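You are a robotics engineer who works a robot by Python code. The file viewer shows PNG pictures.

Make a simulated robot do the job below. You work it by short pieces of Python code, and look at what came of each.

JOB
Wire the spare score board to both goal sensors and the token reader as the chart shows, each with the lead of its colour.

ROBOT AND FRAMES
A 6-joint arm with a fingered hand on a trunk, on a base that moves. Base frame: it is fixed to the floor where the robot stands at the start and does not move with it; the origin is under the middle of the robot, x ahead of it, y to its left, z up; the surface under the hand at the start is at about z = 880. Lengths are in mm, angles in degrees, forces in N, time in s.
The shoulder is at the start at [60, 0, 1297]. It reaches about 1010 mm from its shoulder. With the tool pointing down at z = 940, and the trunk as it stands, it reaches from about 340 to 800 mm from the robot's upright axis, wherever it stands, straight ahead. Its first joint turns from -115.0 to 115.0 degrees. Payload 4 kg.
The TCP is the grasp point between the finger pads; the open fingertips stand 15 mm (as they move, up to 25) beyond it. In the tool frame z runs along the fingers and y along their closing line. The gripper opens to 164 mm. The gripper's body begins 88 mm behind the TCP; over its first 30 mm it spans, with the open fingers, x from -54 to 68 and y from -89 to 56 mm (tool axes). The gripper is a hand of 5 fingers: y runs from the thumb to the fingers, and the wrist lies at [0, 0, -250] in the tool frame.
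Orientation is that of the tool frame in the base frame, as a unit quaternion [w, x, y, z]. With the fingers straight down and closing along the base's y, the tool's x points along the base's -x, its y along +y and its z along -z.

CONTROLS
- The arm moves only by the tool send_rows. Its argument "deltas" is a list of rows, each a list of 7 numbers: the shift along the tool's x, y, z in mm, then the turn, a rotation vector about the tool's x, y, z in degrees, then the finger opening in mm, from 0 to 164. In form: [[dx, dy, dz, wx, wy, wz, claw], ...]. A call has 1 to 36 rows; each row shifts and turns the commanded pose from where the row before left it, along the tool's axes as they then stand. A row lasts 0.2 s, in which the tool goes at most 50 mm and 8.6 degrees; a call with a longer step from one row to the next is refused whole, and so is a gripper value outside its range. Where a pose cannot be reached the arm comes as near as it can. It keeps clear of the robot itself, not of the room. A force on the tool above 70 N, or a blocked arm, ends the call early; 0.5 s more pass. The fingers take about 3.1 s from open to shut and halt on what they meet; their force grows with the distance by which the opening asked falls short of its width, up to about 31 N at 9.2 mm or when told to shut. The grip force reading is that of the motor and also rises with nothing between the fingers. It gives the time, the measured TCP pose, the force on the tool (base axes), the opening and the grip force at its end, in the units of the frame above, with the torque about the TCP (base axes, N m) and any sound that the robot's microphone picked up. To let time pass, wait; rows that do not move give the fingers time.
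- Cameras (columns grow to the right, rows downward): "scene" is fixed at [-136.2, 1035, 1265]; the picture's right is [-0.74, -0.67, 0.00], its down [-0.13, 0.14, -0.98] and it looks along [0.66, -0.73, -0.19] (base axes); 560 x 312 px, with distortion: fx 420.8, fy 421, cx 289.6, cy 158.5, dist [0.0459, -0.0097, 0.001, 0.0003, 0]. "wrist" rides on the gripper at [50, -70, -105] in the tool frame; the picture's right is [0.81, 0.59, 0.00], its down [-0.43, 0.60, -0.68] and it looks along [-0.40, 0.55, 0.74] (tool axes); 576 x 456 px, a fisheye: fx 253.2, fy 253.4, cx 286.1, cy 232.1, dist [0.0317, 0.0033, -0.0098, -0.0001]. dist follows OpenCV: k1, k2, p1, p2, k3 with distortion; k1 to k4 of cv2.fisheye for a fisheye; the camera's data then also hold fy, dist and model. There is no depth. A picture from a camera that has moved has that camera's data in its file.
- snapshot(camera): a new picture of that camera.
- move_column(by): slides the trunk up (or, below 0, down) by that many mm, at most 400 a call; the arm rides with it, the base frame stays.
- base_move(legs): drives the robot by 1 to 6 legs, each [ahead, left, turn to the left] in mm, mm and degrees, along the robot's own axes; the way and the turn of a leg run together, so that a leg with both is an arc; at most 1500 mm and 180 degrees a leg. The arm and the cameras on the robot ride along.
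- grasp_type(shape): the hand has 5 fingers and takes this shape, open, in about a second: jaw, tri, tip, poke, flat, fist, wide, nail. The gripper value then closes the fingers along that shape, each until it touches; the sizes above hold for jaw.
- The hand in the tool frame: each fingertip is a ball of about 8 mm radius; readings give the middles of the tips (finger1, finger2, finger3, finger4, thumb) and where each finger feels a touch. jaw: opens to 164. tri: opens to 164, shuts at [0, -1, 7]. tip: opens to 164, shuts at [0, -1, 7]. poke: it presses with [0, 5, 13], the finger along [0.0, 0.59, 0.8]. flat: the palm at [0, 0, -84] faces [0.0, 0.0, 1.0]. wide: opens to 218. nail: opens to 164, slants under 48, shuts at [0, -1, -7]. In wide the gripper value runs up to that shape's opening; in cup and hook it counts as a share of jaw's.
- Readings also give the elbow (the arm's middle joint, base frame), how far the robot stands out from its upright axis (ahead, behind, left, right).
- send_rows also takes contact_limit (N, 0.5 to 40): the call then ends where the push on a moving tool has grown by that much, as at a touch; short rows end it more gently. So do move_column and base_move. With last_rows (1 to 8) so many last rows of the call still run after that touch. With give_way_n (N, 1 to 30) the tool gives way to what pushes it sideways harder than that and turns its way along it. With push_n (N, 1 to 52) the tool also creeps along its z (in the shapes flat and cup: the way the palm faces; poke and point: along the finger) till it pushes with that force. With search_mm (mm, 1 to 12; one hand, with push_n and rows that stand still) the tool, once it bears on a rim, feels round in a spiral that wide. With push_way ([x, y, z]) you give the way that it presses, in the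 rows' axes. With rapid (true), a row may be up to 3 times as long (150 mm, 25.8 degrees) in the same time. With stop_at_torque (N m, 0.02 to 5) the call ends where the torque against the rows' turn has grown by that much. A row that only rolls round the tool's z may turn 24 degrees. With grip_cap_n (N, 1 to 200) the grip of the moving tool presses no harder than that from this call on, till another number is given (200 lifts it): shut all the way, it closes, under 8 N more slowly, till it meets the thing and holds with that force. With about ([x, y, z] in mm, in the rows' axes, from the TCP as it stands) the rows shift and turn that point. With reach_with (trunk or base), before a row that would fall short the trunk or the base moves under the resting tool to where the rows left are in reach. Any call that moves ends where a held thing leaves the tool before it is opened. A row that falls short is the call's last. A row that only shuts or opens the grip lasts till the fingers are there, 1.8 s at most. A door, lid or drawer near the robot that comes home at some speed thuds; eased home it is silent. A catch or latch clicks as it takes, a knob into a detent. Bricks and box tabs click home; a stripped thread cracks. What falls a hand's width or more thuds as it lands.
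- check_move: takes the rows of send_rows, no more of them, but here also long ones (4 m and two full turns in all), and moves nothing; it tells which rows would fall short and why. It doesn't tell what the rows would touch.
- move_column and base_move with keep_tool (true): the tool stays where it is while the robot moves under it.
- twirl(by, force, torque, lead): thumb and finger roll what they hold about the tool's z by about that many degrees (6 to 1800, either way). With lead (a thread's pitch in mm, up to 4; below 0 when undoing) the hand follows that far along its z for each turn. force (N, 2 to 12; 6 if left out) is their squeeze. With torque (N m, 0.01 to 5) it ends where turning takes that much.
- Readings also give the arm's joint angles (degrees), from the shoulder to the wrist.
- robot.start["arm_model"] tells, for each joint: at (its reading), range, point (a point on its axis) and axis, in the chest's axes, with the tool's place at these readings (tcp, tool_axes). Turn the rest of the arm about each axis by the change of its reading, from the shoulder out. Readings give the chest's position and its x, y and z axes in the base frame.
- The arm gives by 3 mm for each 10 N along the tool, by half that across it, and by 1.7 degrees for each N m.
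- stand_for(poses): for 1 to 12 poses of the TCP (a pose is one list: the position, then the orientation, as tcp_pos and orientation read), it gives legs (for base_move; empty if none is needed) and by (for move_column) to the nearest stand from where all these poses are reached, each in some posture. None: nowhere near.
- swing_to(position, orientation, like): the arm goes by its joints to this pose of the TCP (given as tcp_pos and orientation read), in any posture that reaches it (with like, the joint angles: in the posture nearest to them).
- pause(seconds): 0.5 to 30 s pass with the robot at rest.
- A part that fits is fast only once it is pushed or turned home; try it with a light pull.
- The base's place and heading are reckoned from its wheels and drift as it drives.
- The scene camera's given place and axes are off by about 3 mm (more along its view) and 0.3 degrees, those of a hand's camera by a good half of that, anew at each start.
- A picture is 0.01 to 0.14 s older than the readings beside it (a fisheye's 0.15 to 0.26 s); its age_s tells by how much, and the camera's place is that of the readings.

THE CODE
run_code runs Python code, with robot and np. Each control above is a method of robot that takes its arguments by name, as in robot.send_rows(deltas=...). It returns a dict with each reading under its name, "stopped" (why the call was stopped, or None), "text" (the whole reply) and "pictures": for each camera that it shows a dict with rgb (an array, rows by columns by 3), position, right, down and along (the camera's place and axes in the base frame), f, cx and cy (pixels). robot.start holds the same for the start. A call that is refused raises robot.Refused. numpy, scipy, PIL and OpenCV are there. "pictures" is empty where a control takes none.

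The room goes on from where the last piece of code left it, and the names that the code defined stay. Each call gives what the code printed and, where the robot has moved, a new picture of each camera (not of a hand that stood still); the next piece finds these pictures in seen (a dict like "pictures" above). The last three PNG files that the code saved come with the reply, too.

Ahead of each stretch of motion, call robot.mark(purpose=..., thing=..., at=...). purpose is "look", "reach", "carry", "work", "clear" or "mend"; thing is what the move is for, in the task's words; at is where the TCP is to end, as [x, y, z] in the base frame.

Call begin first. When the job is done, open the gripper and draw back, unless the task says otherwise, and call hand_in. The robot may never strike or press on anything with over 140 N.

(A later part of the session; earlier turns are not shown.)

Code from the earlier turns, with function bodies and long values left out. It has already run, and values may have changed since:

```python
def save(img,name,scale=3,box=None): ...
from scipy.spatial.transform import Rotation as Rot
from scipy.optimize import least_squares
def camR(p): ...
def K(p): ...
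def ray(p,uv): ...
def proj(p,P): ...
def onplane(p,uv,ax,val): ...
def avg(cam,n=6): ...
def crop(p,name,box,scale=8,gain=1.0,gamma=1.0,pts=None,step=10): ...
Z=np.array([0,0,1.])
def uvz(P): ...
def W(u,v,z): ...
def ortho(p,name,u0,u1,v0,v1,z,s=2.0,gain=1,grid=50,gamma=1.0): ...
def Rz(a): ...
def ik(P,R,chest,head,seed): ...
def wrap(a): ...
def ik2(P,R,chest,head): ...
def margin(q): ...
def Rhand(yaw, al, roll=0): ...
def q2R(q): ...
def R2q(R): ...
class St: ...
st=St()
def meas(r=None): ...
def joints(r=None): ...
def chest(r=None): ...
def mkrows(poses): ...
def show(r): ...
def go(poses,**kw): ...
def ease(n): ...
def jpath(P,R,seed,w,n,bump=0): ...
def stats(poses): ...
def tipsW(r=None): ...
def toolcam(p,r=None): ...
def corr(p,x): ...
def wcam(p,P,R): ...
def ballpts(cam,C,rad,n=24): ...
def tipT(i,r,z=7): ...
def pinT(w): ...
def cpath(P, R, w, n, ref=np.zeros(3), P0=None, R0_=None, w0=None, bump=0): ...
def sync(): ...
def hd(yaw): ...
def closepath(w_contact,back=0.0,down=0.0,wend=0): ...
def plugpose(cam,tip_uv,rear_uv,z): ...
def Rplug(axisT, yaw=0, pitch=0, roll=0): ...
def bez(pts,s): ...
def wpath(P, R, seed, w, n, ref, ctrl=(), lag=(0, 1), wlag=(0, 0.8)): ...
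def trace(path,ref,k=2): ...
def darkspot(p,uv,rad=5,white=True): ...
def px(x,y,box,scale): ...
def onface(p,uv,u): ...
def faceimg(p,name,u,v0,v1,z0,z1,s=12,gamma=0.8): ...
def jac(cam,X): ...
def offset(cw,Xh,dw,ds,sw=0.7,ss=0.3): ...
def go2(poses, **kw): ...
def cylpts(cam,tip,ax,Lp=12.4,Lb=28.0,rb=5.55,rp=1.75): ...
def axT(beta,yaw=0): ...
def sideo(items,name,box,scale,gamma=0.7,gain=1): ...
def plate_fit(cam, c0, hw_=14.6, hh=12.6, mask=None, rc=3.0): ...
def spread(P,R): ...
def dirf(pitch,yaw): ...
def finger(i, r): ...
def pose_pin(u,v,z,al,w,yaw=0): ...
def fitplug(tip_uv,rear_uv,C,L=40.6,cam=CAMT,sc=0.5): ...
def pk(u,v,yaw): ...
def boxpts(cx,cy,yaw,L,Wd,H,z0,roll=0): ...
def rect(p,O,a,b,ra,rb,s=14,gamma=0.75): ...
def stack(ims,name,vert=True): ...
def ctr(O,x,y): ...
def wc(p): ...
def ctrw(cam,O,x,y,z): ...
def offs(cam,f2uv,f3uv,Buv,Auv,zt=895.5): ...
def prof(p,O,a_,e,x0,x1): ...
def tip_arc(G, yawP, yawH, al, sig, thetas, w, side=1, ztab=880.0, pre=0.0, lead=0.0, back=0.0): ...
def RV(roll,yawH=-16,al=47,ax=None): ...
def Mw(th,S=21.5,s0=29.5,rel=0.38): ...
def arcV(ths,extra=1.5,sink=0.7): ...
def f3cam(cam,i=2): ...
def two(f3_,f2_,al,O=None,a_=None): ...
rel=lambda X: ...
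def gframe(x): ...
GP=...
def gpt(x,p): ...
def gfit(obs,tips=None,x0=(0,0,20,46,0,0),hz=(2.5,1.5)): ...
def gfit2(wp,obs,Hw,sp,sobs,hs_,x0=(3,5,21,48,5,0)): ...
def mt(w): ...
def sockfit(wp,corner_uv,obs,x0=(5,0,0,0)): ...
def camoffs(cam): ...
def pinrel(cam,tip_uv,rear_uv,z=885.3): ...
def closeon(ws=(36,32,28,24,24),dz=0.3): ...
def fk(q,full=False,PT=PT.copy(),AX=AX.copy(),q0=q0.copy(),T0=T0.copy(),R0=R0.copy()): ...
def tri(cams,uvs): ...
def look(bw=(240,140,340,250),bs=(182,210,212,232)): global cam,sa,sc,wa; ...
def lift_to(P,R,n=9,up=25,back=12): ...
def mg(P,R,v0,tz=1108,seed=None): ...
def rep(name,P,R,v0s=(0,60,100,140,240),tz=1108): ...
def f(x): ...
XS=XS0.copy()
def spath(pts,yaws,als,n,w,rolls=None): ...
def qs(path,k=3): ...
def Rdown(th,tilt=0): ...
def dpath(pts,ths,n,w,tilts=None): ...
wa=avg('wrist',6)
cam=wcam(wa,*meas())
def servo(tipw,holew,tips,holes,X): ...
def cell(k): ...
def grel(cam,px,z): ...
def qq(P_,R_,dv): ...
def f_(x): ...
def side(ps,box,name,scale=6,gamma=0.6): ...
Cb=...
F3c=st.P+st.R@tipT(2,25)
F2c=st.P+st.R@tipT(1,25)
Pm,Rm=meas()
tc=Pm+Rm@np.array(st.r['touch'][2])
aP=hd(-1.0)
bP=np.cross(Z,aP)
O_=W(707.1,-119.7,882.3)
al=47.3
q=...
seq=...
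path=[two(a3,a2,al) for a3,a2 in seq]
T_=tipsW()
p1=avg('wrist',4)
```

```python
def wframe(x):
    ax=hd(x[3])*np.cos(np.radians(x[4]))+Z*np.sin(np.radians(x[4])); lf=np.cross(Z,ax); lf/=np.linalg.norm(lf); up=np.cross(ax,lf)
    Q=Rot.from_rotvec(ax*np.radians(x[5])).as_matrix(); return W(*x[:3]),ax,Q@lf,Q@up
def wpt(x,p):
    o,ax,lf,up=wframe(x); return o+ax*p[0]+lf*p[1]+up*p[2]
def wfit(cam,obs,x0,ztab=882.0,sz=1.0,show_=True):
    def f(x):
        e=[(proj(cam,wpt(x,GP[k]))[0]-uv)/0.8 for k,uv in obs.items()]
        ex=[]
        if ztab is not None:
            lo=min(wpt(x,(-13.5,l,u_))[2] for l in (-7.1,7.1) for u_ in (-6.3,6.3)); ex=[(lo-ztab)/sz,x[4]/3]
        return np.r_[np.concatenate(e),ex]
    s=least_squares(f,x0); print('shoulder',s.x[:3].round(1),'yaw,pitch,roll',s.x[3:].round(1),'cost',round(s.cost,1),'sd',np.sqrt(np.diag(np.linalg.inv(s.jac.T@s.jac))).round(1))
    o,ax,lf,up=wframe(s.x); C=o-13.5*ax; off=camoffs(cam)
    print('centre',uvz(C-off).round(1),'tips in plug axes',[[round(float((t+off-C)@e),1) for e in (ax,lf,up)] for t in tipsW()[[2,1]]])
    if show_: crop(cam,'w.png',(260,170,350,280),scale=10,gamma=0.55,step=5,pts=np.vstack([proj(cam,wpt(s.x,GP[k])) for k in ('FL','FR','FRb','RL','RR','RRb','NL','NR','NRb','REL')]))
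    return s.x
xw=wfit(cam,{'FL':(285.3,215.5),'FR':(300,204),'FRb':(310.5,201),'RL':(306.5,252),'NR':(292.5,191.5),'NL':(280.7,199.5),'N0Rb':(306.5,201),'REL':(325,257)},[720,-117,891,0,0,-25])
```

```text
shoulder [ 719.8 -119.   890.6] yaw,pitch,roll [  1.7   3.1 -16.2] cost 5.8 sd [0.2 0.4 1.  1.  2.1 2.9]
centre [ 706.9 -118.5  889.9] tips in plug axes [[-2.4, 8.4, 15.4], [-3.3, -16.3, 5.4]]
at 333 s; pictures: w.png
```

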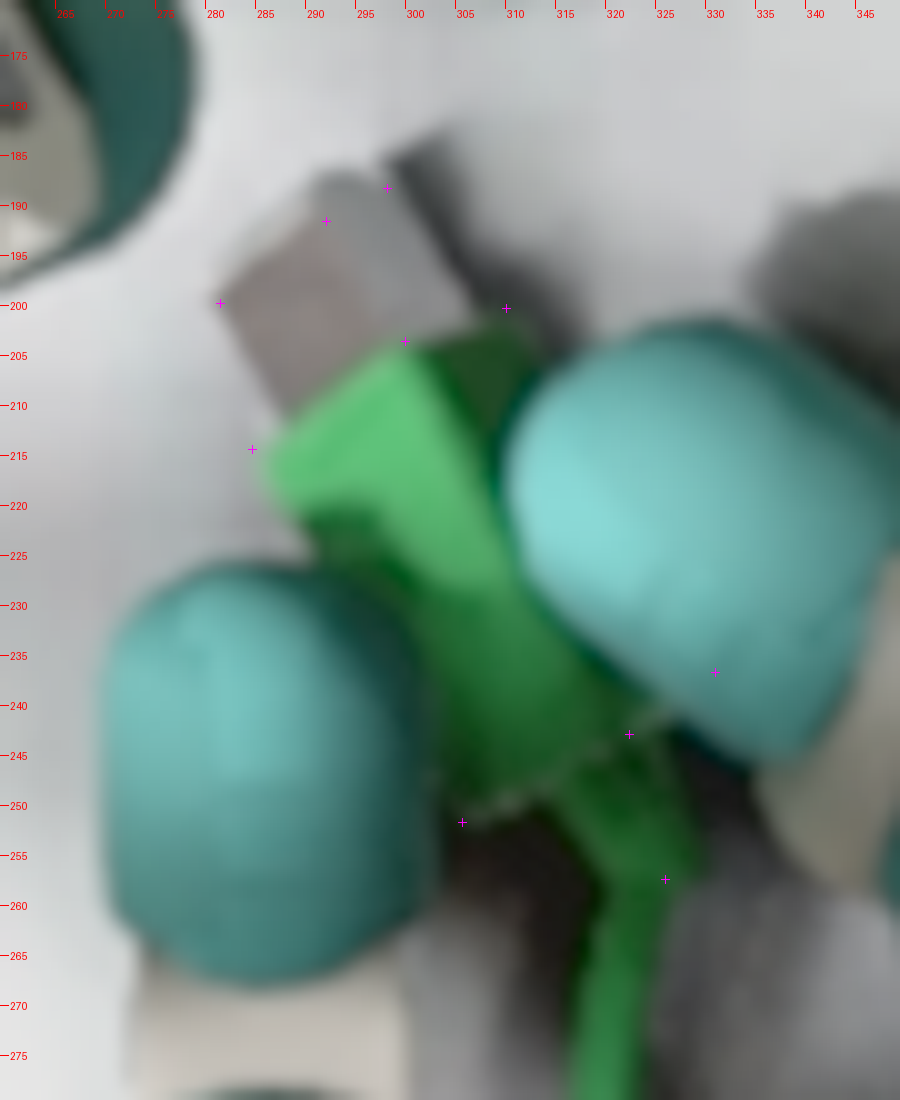

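```python
aP=hd(0.5); bP=np.cross(Z,aP)
seq=[((-3.4,13.3,16.5),(-3.4,-13,19.8)),((-3.4,13.3,17.0),(-3.6,-10.8,22.9)),((-3.4,13.3,17.8),(-3.8,-7.4,24.0)),((-3.6,13.3,19),(-4,-7.2,22.3)),((-3.8,13.5,19.6),(-4,-8.8,19.8)),
     ((-4,14.5,18.8),(-4,-10.4,17.9)),((-4.8,15.8,15.6),(-4,-10.8,17.6)),((-5.4,15.6,12.6),(-4,-10.8,17.6))]
path=[two(a3,a2,al) for a3,a2 in seq]
stats(path); q=joints()
for P_,R_,w_ in path:
    q=ik(P_,R_,*chest(),q)[0]; print(q.round(0),round(w_,1),end=' | ')
robot.mark(purpose='mend',thing='green lead, free plug: press it flat again and change to a pinch',at=[float(x) for x in path[-1][0]])
r=go(path+[path[-1]])
T_=tipsW(); print([[round(float((t-O_)@e),1) for e in (aP,bP,Z)] for t in T_[[2,1]]])
p1=avg('wrist',4); wa=avg('wrist',8); cam=wcam(wa,*meas())
side([p1,wa],(260,170,350,290),'w.png',8)
```

```text
n 8 max step 3.1 8.7
[17. 41. 92. 70. 19. 81.] 29.1 | [15. 40. 96. 82. 12. 66.] 26.2 | [14. 39. 97. 95.  9. 52.] 20.8 | [17. 40. 95. 74. 16. 76.] 19.3 | [19. 42. 90. 66. 25. 88.] 21.9 | [20. 43. 89. 65. 28. 91.] 26.4 | [19. 42. 91. 68. 23. 83.] 29.4 | [17. 41. 94. 75. 18. 71.] 29.8 | Traceback (most recent call last):
  File "code255", line 9, in <module>
    r=go(path+[path[-1]])
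  File "code6", line 26, in go
    rows=mkrows(poses); r=robot.send_rows(deltas=rows,**kw); st.r=r
                          ~~~~~~~~~~~~~~~^^^^^^^^^^^^^^^^^^
Refused: row 5 steps farther than a row can; nothing moved
at 333 s; pictures: scene, wrist
```

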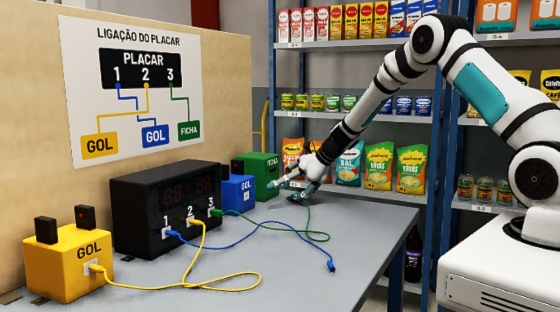

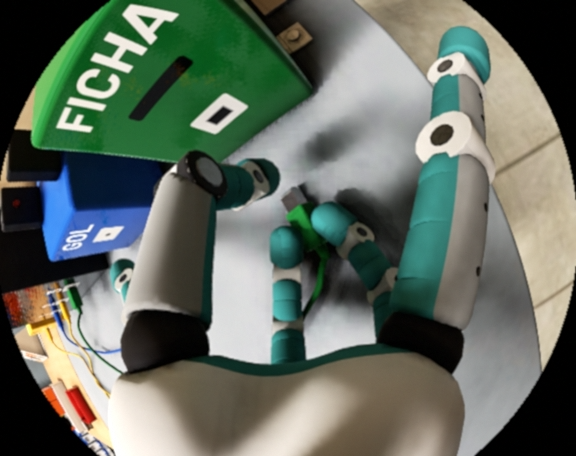

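```python
def twoseq(seq,n,al):
    A=np.array([np.r_[a,b] for a,b in seq]); t=np.linspace(0,len(A)-1,n+1)[1:]
    B=np.array([np.interp(t,np.arange(len(A)),A[:,j]) for j in range(6)]).T
    return [two(b[:3],b[3:],al) for b in B]
path=twoseq([((-3.4,13.3,16.3),(-3.4,-13.2,16.2))]+seq[:5]+[((-4,13.8,19.3),(-4,-10.2,18.0))],9,al)
stats(path)
r=go(path+[path[-1]])
T_=tipsW(); print([[round(float((t-O_)@e),1) for e in (aP,bP,Z)] for t in T_[[2,1]]])
p1=avg('wrist',4); wa=avg('wrist',8); cam=wcam(wa,*meas())
side([p1,wa],(260,170,350,290),'w.png',8)
```

```text
n 9 max step 2.1 5.9
t 335.0 stopped None | tcp uvz [ 711.3 -120.   915.5] err [ 0.9 -1.3 -1.8] [ 0.3  0.2 -0.1]
  F uvz [-0.   0.6  0.5] T [-0.03, -0.02, -0.02] w 26.2 ff 0.0 q [20.5 43.1 88.2 64.8 29.2 91.2] chest z 1108.4
  tips [[112.7, -37.5, -10.7], [13.1, 16.6, 6.7], [-12.1, 16.0, 6.2], [-112.2, -35.6, -11.3], [-0.3, -19.9, 6.1]]
   touch : [None, [8.1, 18.8, 16.0], None, None, None]
   joints allow a turn about the tool's z of : [80.0, -260.0]
[[-3.3, 12.6, 18.6], [-3.5, -12.5, 16.3]]
at 335 s; pictures: scene, wrist, t.png, w.png
```

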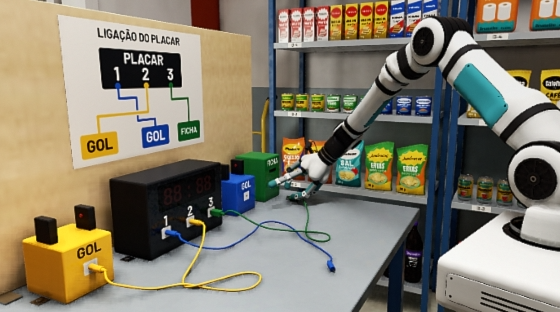

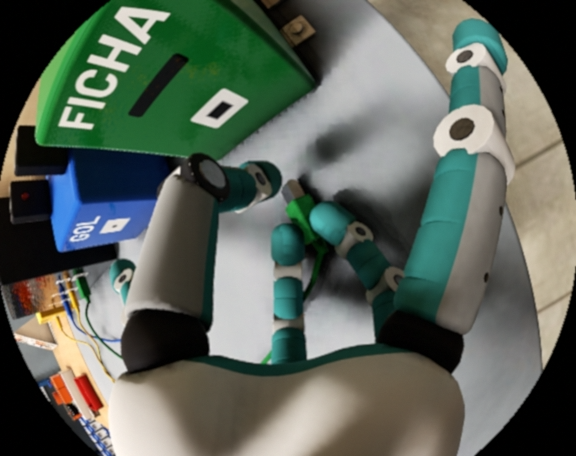

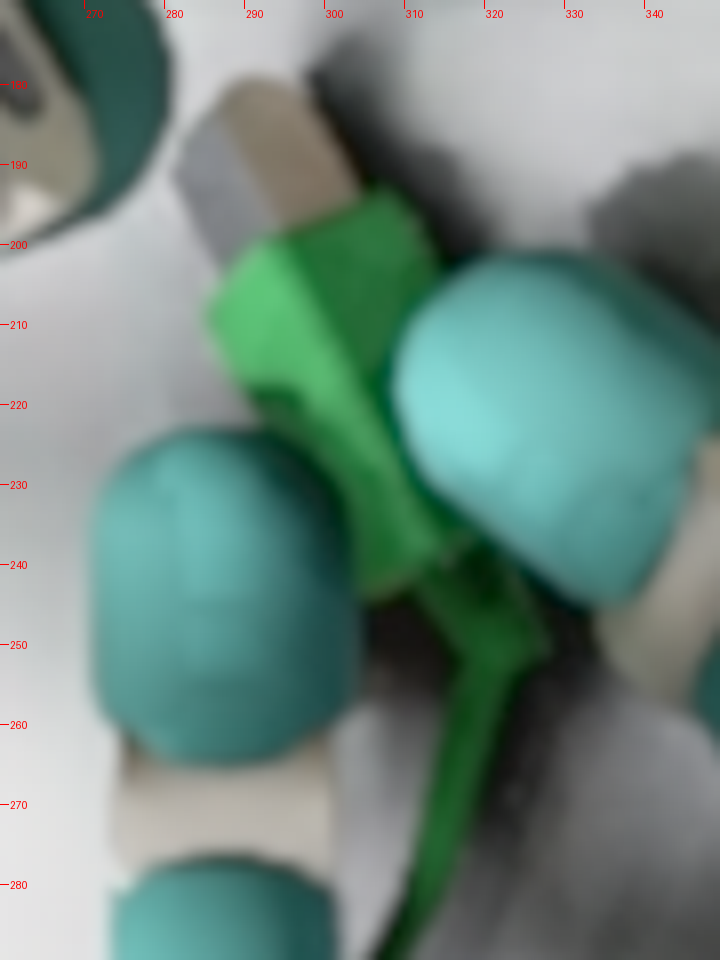

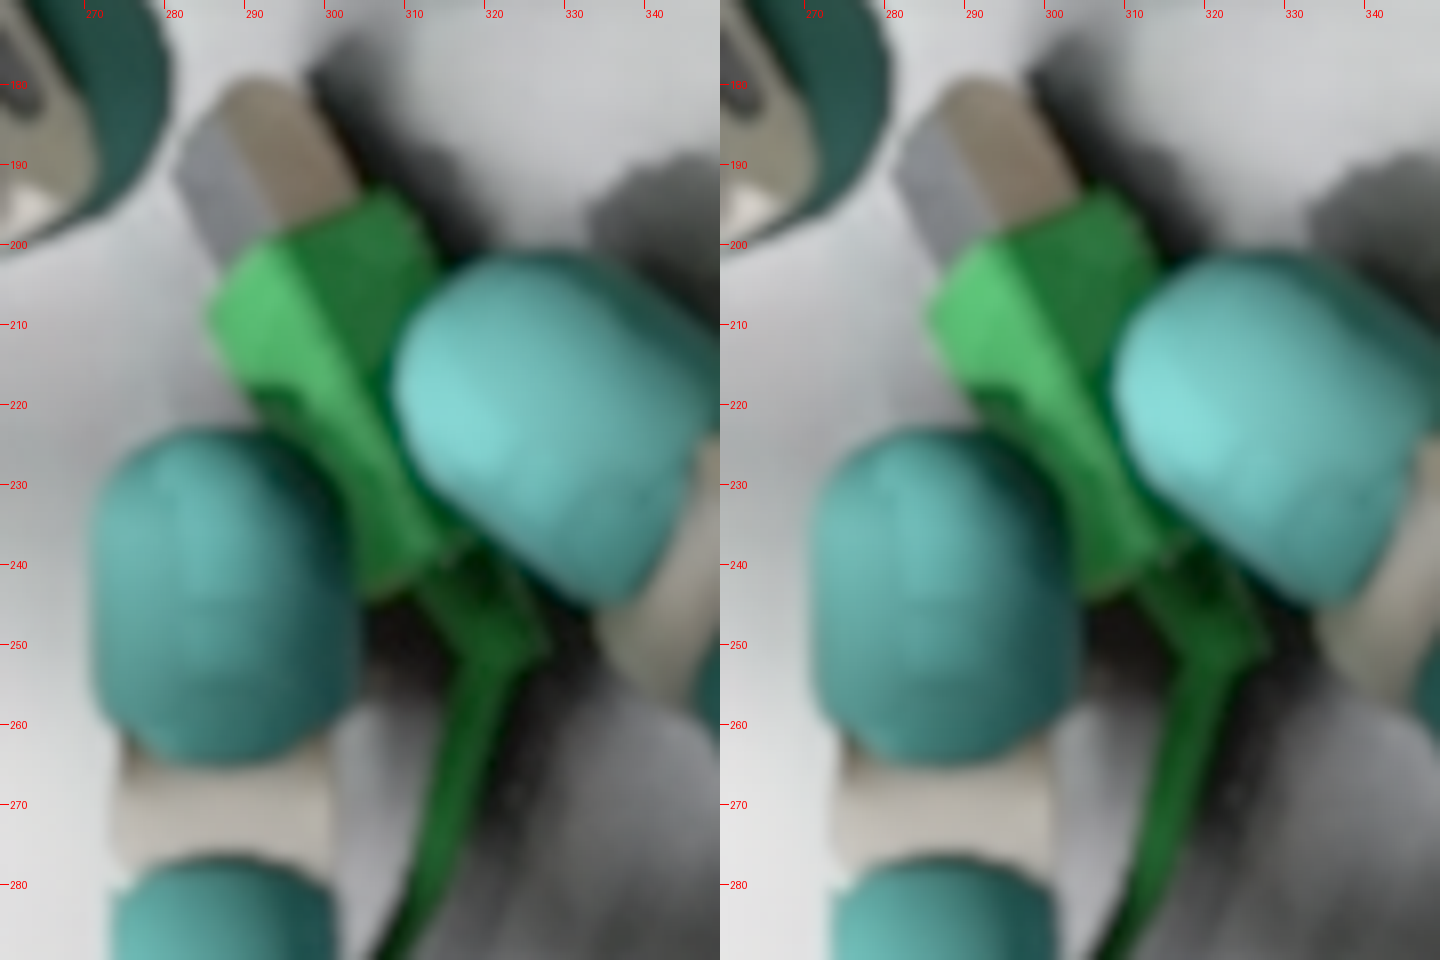

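```python
xw=wfit(cam,{'FL':(285,209),'FR':(294.3,198.3),'FRb':(308,192),'RL':(304.5,245.5),'RR':(314.5,239),'NR':(286.5,183.5),'NL':(280.7,190.5),'N0Rb':(304.8,194),'N0R':(294.5,198.5),'REL':(322.5,251)},[723,-119,891,0,0,-42])
o,ax,lf,up=wframe(xw); off=camoffs(cam)
for nm,(l,u_) in dict(LB=(7.15,-6.4),LT=(7.15,6.4),RT=(-7.15,6.4),RB=(-7.15,-6.4)).items():
    X=o-17*ax+lf*l+up*u_-off; print(nm,[round(float((X-O_)@e),1) for e in (aP,bP,Z)])
```

```text
shoulder [ 722.5 -119.7  892.1] yaw,pitch,roll [  1.5   1.7 -34.9] cost 13.0 sd [0.2 0.4 0.9 0.8 1.5 1.9]
centre [ 709.6 -119.2  891.7] tips in plug axes [[-5.4, 4.7, 14.6], [-6.0, -14.6, -1.6]]
LB [-0.7, 2.6, -0.0]
LT [-1.1, 10.0, 10.5]
RT [-1.2, -1.8, 18.7]
RB [-0.7, -9.1, 8.2]
at 335 s; pictures: w.png
```

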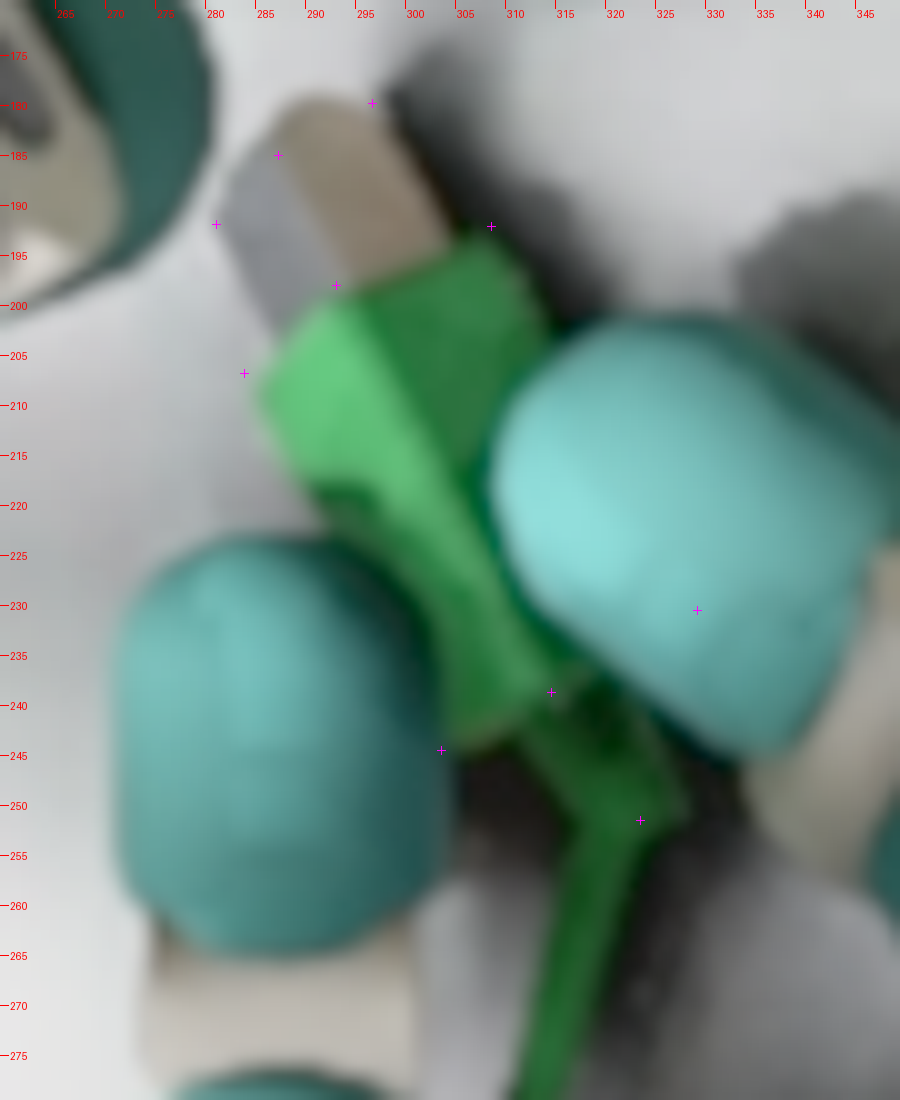

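```python
aP=hd(1.0); bP=np.cross(Z,aP)
seq=[((-4,13.8,19.3),(-4,-10.2,18.0)),((-4,13.6,17.6),(-4,-10.8,17.2)),((-4,13.3,16.0),(-4,-12.3,16.8)),((-4,11.5,16.6),(-4,-16,18.3)),((-4,9,17.1),(-4,-18.3,20.6)),((-4,6.8,17.2),(-4,-18,22.4)),((-4,5.3,17.2),(-4,-15.6,22.8))]
path=twoseq(seq,7,al); stats(path)
robot.mark(purpose='mend',thing='green lead, free plug: roll it flat again',at=[float(x) for x in path[-1][0]])
r=go(path+[path[-1]])
T_=tipsW(); print([[round(float((t-O_)@e),1) for e in (aP,bP,Z)] for t in T_[[2,1]]])
p1=avg('wrist',4); wa=avg('wrist',8); cam=wcam(wa,*meas())
side([p1,wa],(260,170,350,290),'w.png',8)
```

```text
n 7 max step 2.3 3.7
t 337.2 stopped None | tcp uvz [ 711.3 -120.7  915.3] err [ 2.   0.2 -1.7] [-0.  -0.3 -0.1]
  F uvz [ 0.1 -0.2  0.4] T [0.03, -0.02, 0.0] w 19.1 ff 0.0 q [16.1 39.7 95.7 86.6 12.3 59.6] chest z 1108.4
  tips [[107.8, -35.1, -6.7], [8.1, 11.0, 4.2], [-9.5, 12.5, 3.7], [-109.7, -35.8, -8.9], [0.6, -13.8, 3.8]]
   touch : [None, [5.0, 14.7, 12.2], None, None, None]
   joints allow a turn about the tool's z of : [110.0, -230.0]
[[-2.4, 5.3, 19.7], [-1.1, -11.6, 24.9]]
at 338 s; pictures: scene, wrist, t.png, w.png
```

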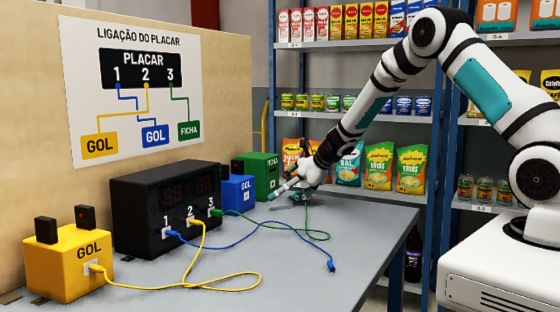

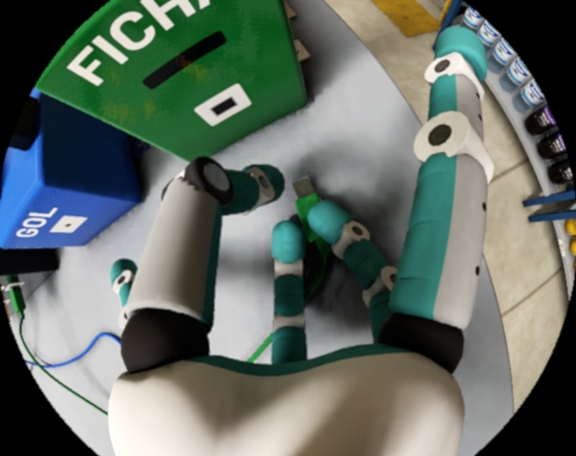

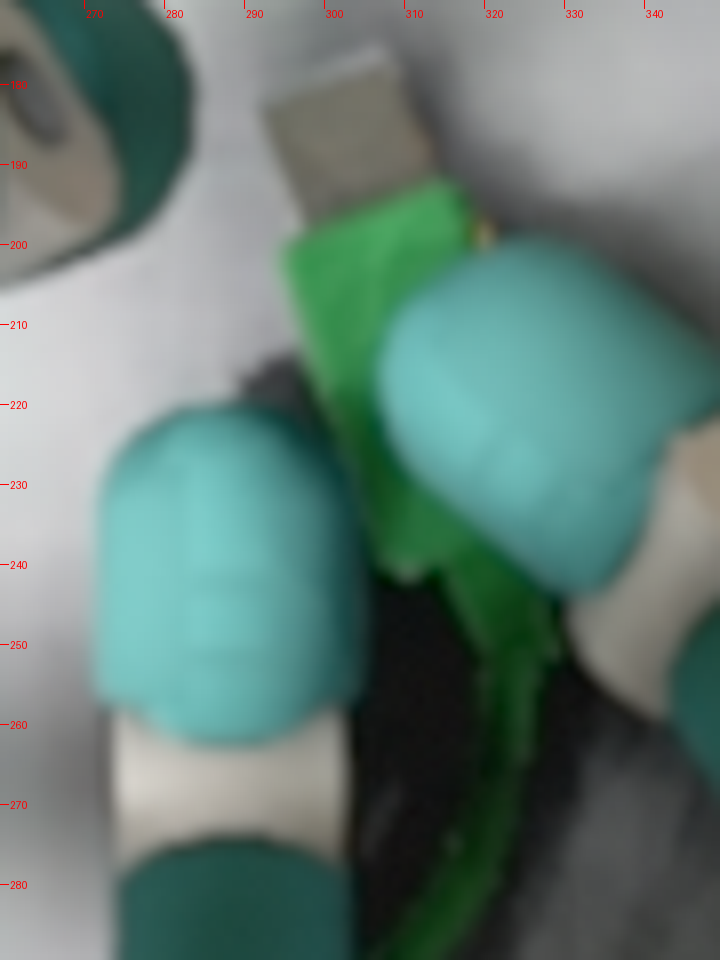

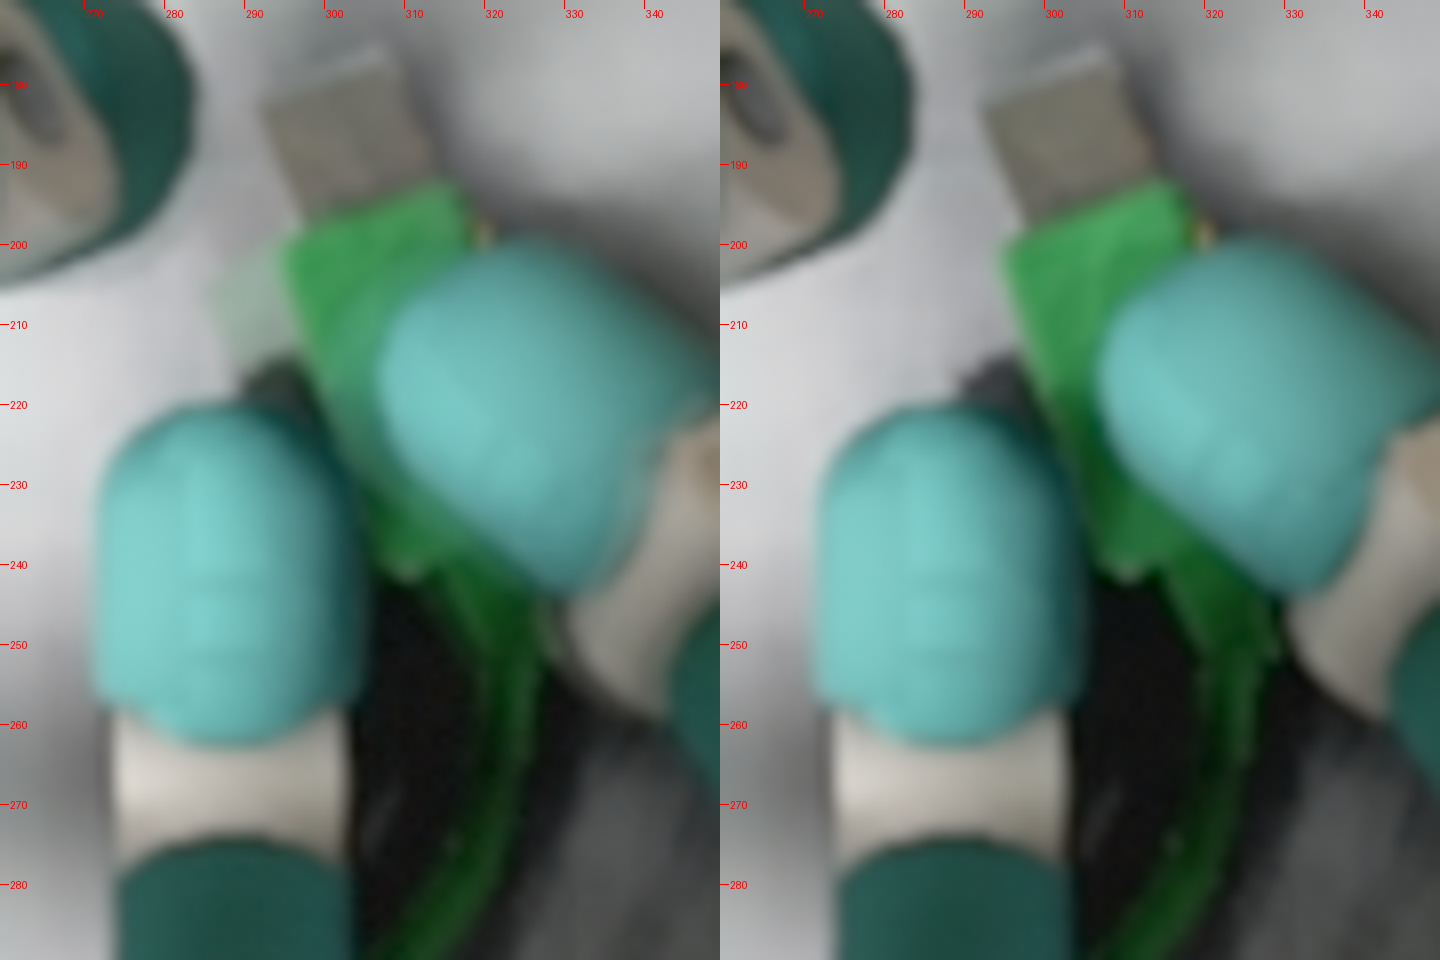

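```python
r=robot.pause(seconds=0.5); st.r=r; show(r)
T_=tipsW(); print([[round(float((t-O_)@e),1) for e in (aP,bP,Z)] for t in T_[[2,1]]])
p1=avg('wrist',4); wa=avg('wrist',8); cam=wcam(wa,*meas()); sa=avg('scene',12); sc=corr(sa,XS)
side([p1,wa],(270,165,345,275),'a.png',9)
crop(sa,'s.png',(275,180,320,212),scale=26,gamma=0.7,step=5); print(uvz(cam['position']).round(1))
```

```text
t 338.5 stopped None | tcp uvz [ 711.2 -120.4  915.2] err [ 1.9  0.4 -1.8] [ 0.2 -0.2 -0.2]
  F uvz [-0.2  0.5  0.2] T [-0.02, 0.03, 0.0] w 20.7 ff 0.2 q [16.1 39.7 95.7 86.5 12.4 59.7] chest z 1108.4
  tips [[107.2, -34.8, -6.2], [11.1, 15.2, 7.1], [-11.5, 15.9, 6.9], [-112.4, -36.3, -10.9], [-0.1, -17.8, 5.7]]
   mean force : [-0.22, -0.16, -0.04]
[[-2.8, 6.3, 14.6], [-2.2, -15.5, 20.7]]
[ 691.1 -137.  1048.4]
at 338 s; pictures: scene, wrist, t.png, a.png, s.png
```

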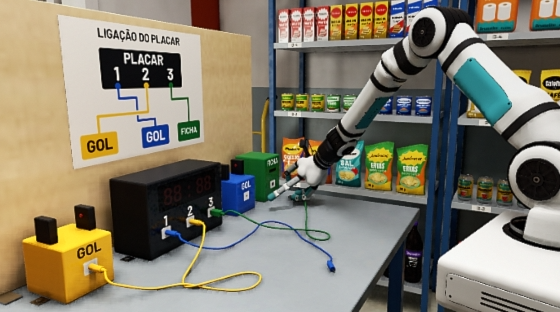

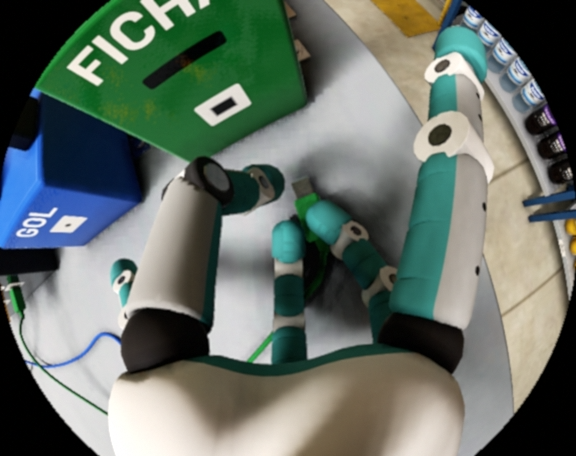

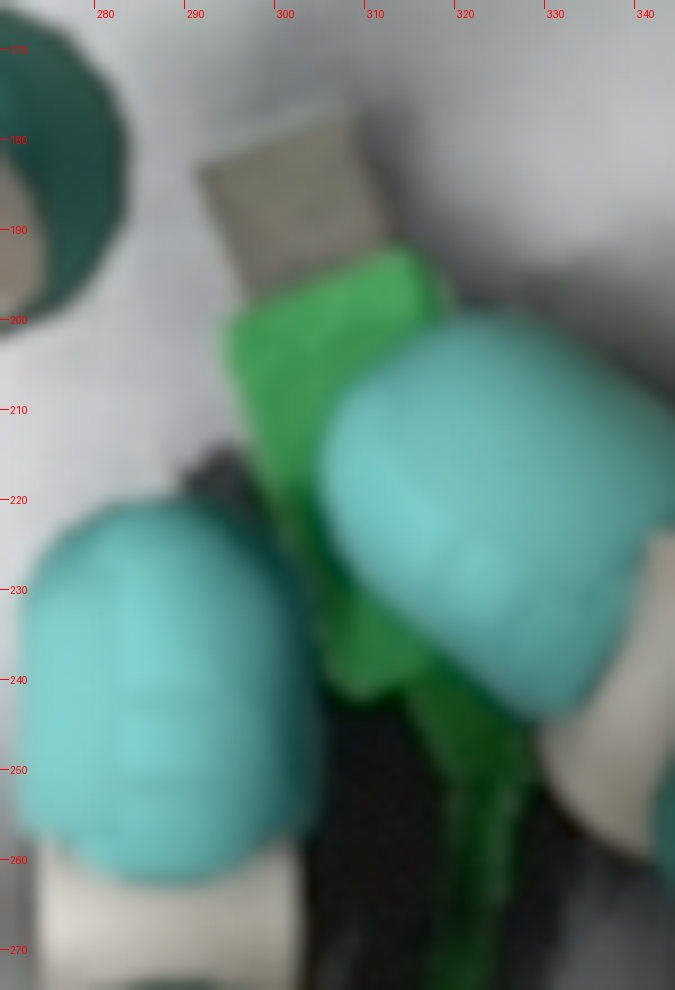

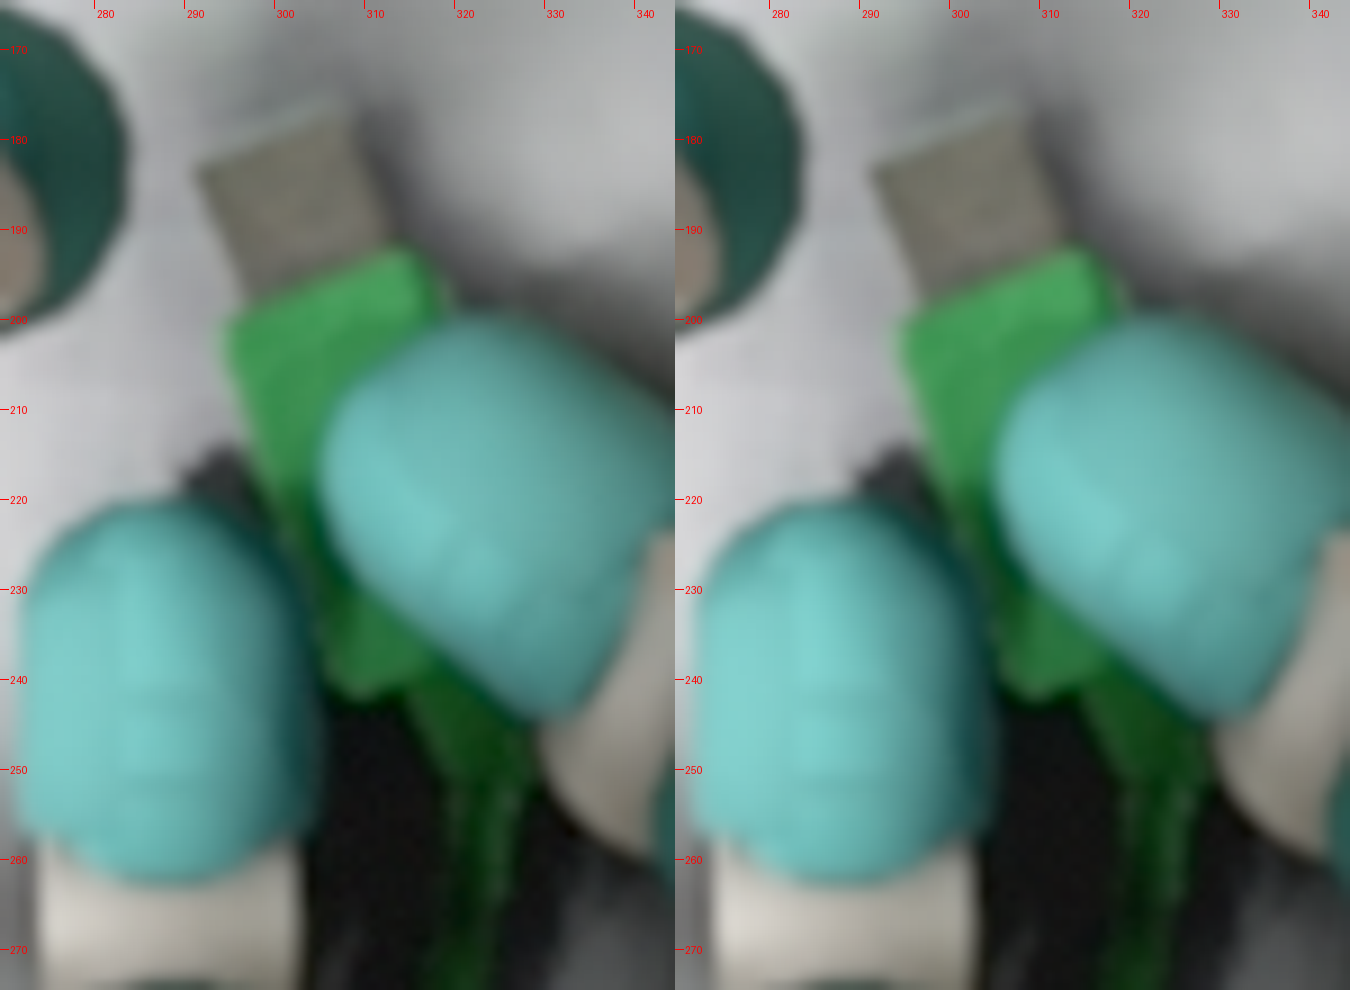

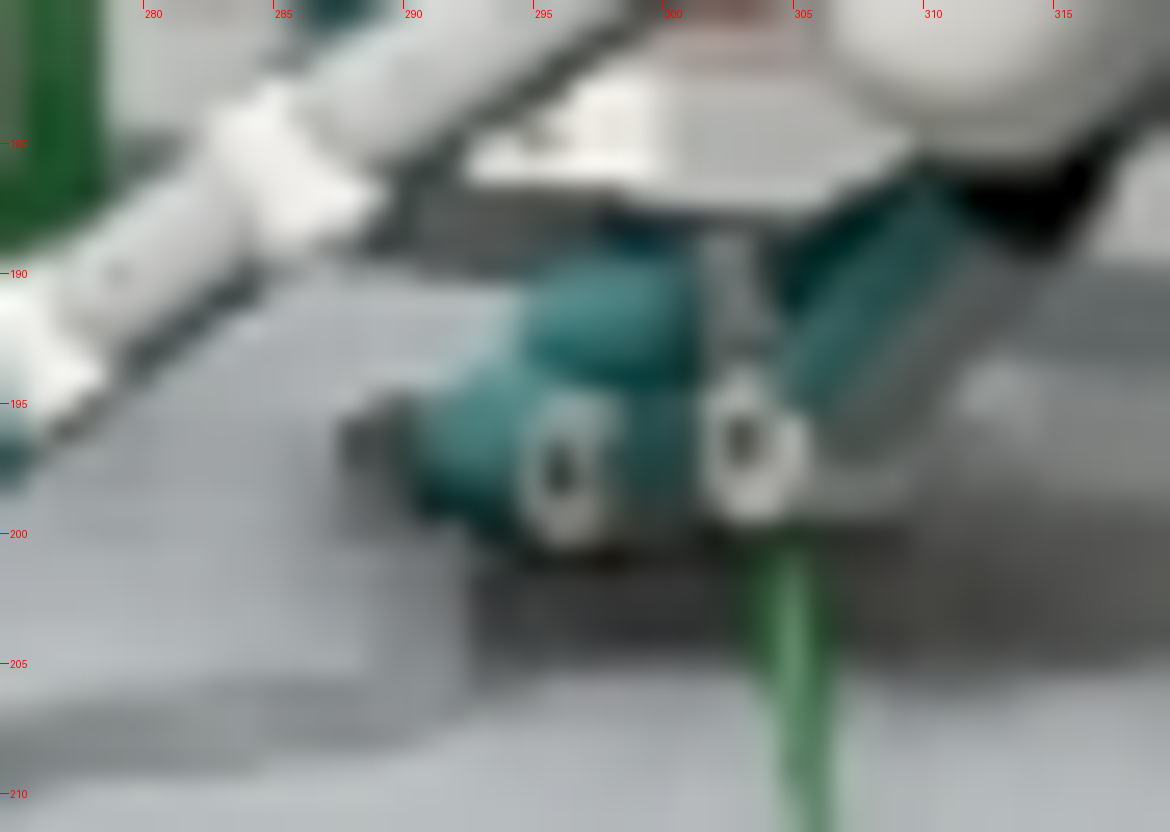

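```python
xw=wfit(cam,{'FL':(294,200),'FR':(315,191.7),'RL':(306.5,242.5),'NR':(307.5,177.5),'NL':(291.3,183.5),'N0L':(297,198.5),'N0R':(313,192.5),'REL':(323.5,252.5)},[723,-127,891,0,0,0])
o,ax,lf,up=wframe(xw); off=camoffs(cam); print(uvz(off).round(1))
for nm,(l,u_) in dict(LB=(7.15,-6.4),LT=(7.15,6.4),RT=(-7.15,6.4),RB=(-7.15,-6.4)).items():
    X=o-19*ax+lf*l+up*u_-off; print(nm,[round(float((X-O_)@e),1) for e in (aP,bP,Z)])
```

```text
shoulder [ 722.1 -133.9  891.3] yaw,pitch,roll [-8.   2.9 -8.4] cost 7.5 sd [0.3 0.5 1.2 0.8 2.4 5.9]
centre [ 709.3 -131.2  890.7] tips in plug axes [[-7.2, 15.7, 9.0], [-2.9, -6.4, 11.7]]
[-0.6 -0.8  0. ]
LB [-2.1, -4.7, 0.7]
LT [-2.4, -2.7, 13.4]
RT [-4.7, -16.7, 15.4]
RB [-4.4, -18.6, 2.8]
at 338 s; pictures: w.png
```

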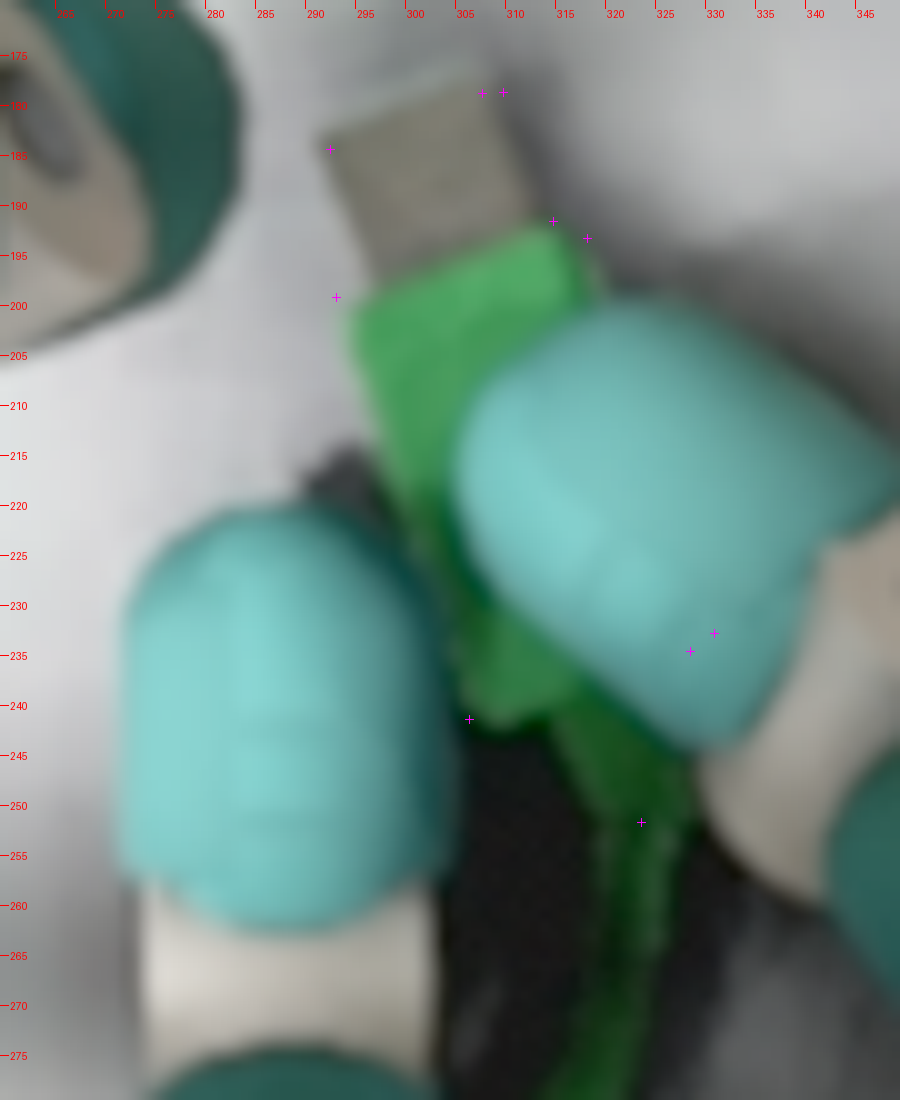

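```python
aP=hd(-8); bP=np.cross(Z,aP); O2=W(709.3,-131.2,882.3)
T_=tipsW(); rw=st.w/2+8; F3c=st.P+st.R@tipT(2,rw); F2c=st.P+st.R@tipT(1,rw)
print('meas',[[round(float((t-O2)@e),1) for e in (aP,bP,Z)] for t in T_[[2,1]]]); print('cmd',[[round(float((t-O2)@e),1) for e in (aP,bP,Z)] for t in (F3c,F2c)],st.w)
eo=(F3c+F2c-T_[2]-T_[1])/2; print(uvz(eo).round(1))
O_=O2+eo
seq=[((-7.1,15.5,14.2),(-3.4,-7.6,20.8)),((-7,15.3,13.8),(-4.2,-10.4,20.2)),((-7,15.2,13.4),(-5.2,-13.3,18.2)),((-7,15.2,13.0),(-6.2,-15.4,14.8)),((-7,15.2,12.2),(-6.8,-15.7,11.2))]
path=[two(a3,a2,al) for a3,a2 in seq]; path[-1]=(path[-1][0],path[-1][1],path[-2][2])
stats(path); print([round(p[2],1) for p in path]); qs(path,1)
```

```text
meas [[-7.5, 16.8, 14.6], [-3.5, -4.6, 20.7]]
cmd [[-8.6, 15.7, 17.2], [-5.3, -4.9, 22.8]] 20.798021126576437
[-1.5 -0.6  2.3]
n 5 max step 3.5 6.5
[np.float64(25.3), np.float64(29.3), np.float64(33.2), np.float64(36.1), np.float64(36.1)]
[16. 40. 95. 85. 12. 60.] 52 0.0
[16. 40. 95. 81. 11. 68.] 52 0.0
[16. 41. 93. 72. 13. 82.] 54 0.0
[18. 42. 91. 67. 17. 91.] 56 0.0
[19. 43. 90. 66. 21. 96.] 57 0.0
least 52
at 338 s; pictures: none, as the robot has not moved
```

```python
O_=O2+eo+bP*0.6
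seq=[((-7.2,15.8,14.2),(-3.7,-7.0,20.8)),((-7,15.5,13.8),(-4.3,-10.2,20.2)),((-7,15.3,13.4),(-5.2,-13.2,18.1)),((-7,15.2,12.9),(-6.2,-15.4,14.6)),((-7,15.2,11.8),(-6.8,-15.5,10.8))]
path=[two(a3,a2,al) for a3,a2 in seq]; wm=path[-2][2]; path[-1]=(path[-1][0],path[-1][1],wm)
last=two((-7,14.0,10.2),(-7,-14.0,9.9),46.5); print(last[2])
path+=[last,last]
stats(path); print([round(float(p[2]),1) for p in path])
robot.mark(purpose='reach',thing='green lead, free plug, pinch on its narrow faces',at=[float(x) for x in path[-1][0]])
r=go(path)
T_=tipsW(); print([[round(float((t-O2)@e),1) for e in (aP,bP,Z)] for t in T_[[2,1]]])
p1=avg('wrist',4); wa=avg('wrist',8); cam=wcam(wa,*meas())
side([p1,wa],(260,165,345,275),'a.png',9)
```

```text
31.62178077676262
n 7 max step 3.6 6.5
[24.8, 29.3, 33.2, 36.1, 36.1, 31.6, 31.6]
t 340.3 stopped None | tcp uvz [ 710.7 -133.4  916.4] err [ 0.7 -1.7  3.4] [-0.1 -0.  -0.5]
  F uvz [ 0.7 -0.1  5.5] T [-0.09, 0.0, 0.0] w 31.3 ff 0.1 q [18.7 41.9 91.2 70.9 19.2 90.8] chest z 1108.5
  tips [[111.6, -36.5, -8.8], [13.7, 14.6, 5.5], [-14.0, 19.6, 6.3], [-112.4, -36.3, -10.9], [-0.9, -24.4, 6.9]]
   touch : [None, [9.5, 16.3, 14.2], [-7.3, 21.5, 9.0], None, None]
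   joints allow a turn about the tool's z of : [80.0, -260.0]
[[-8.1, 12.3, 16.2], [-5.2, -15.5, 19.9]]
at 340 s; pictures: scene, wrist, t.png, a.png
```

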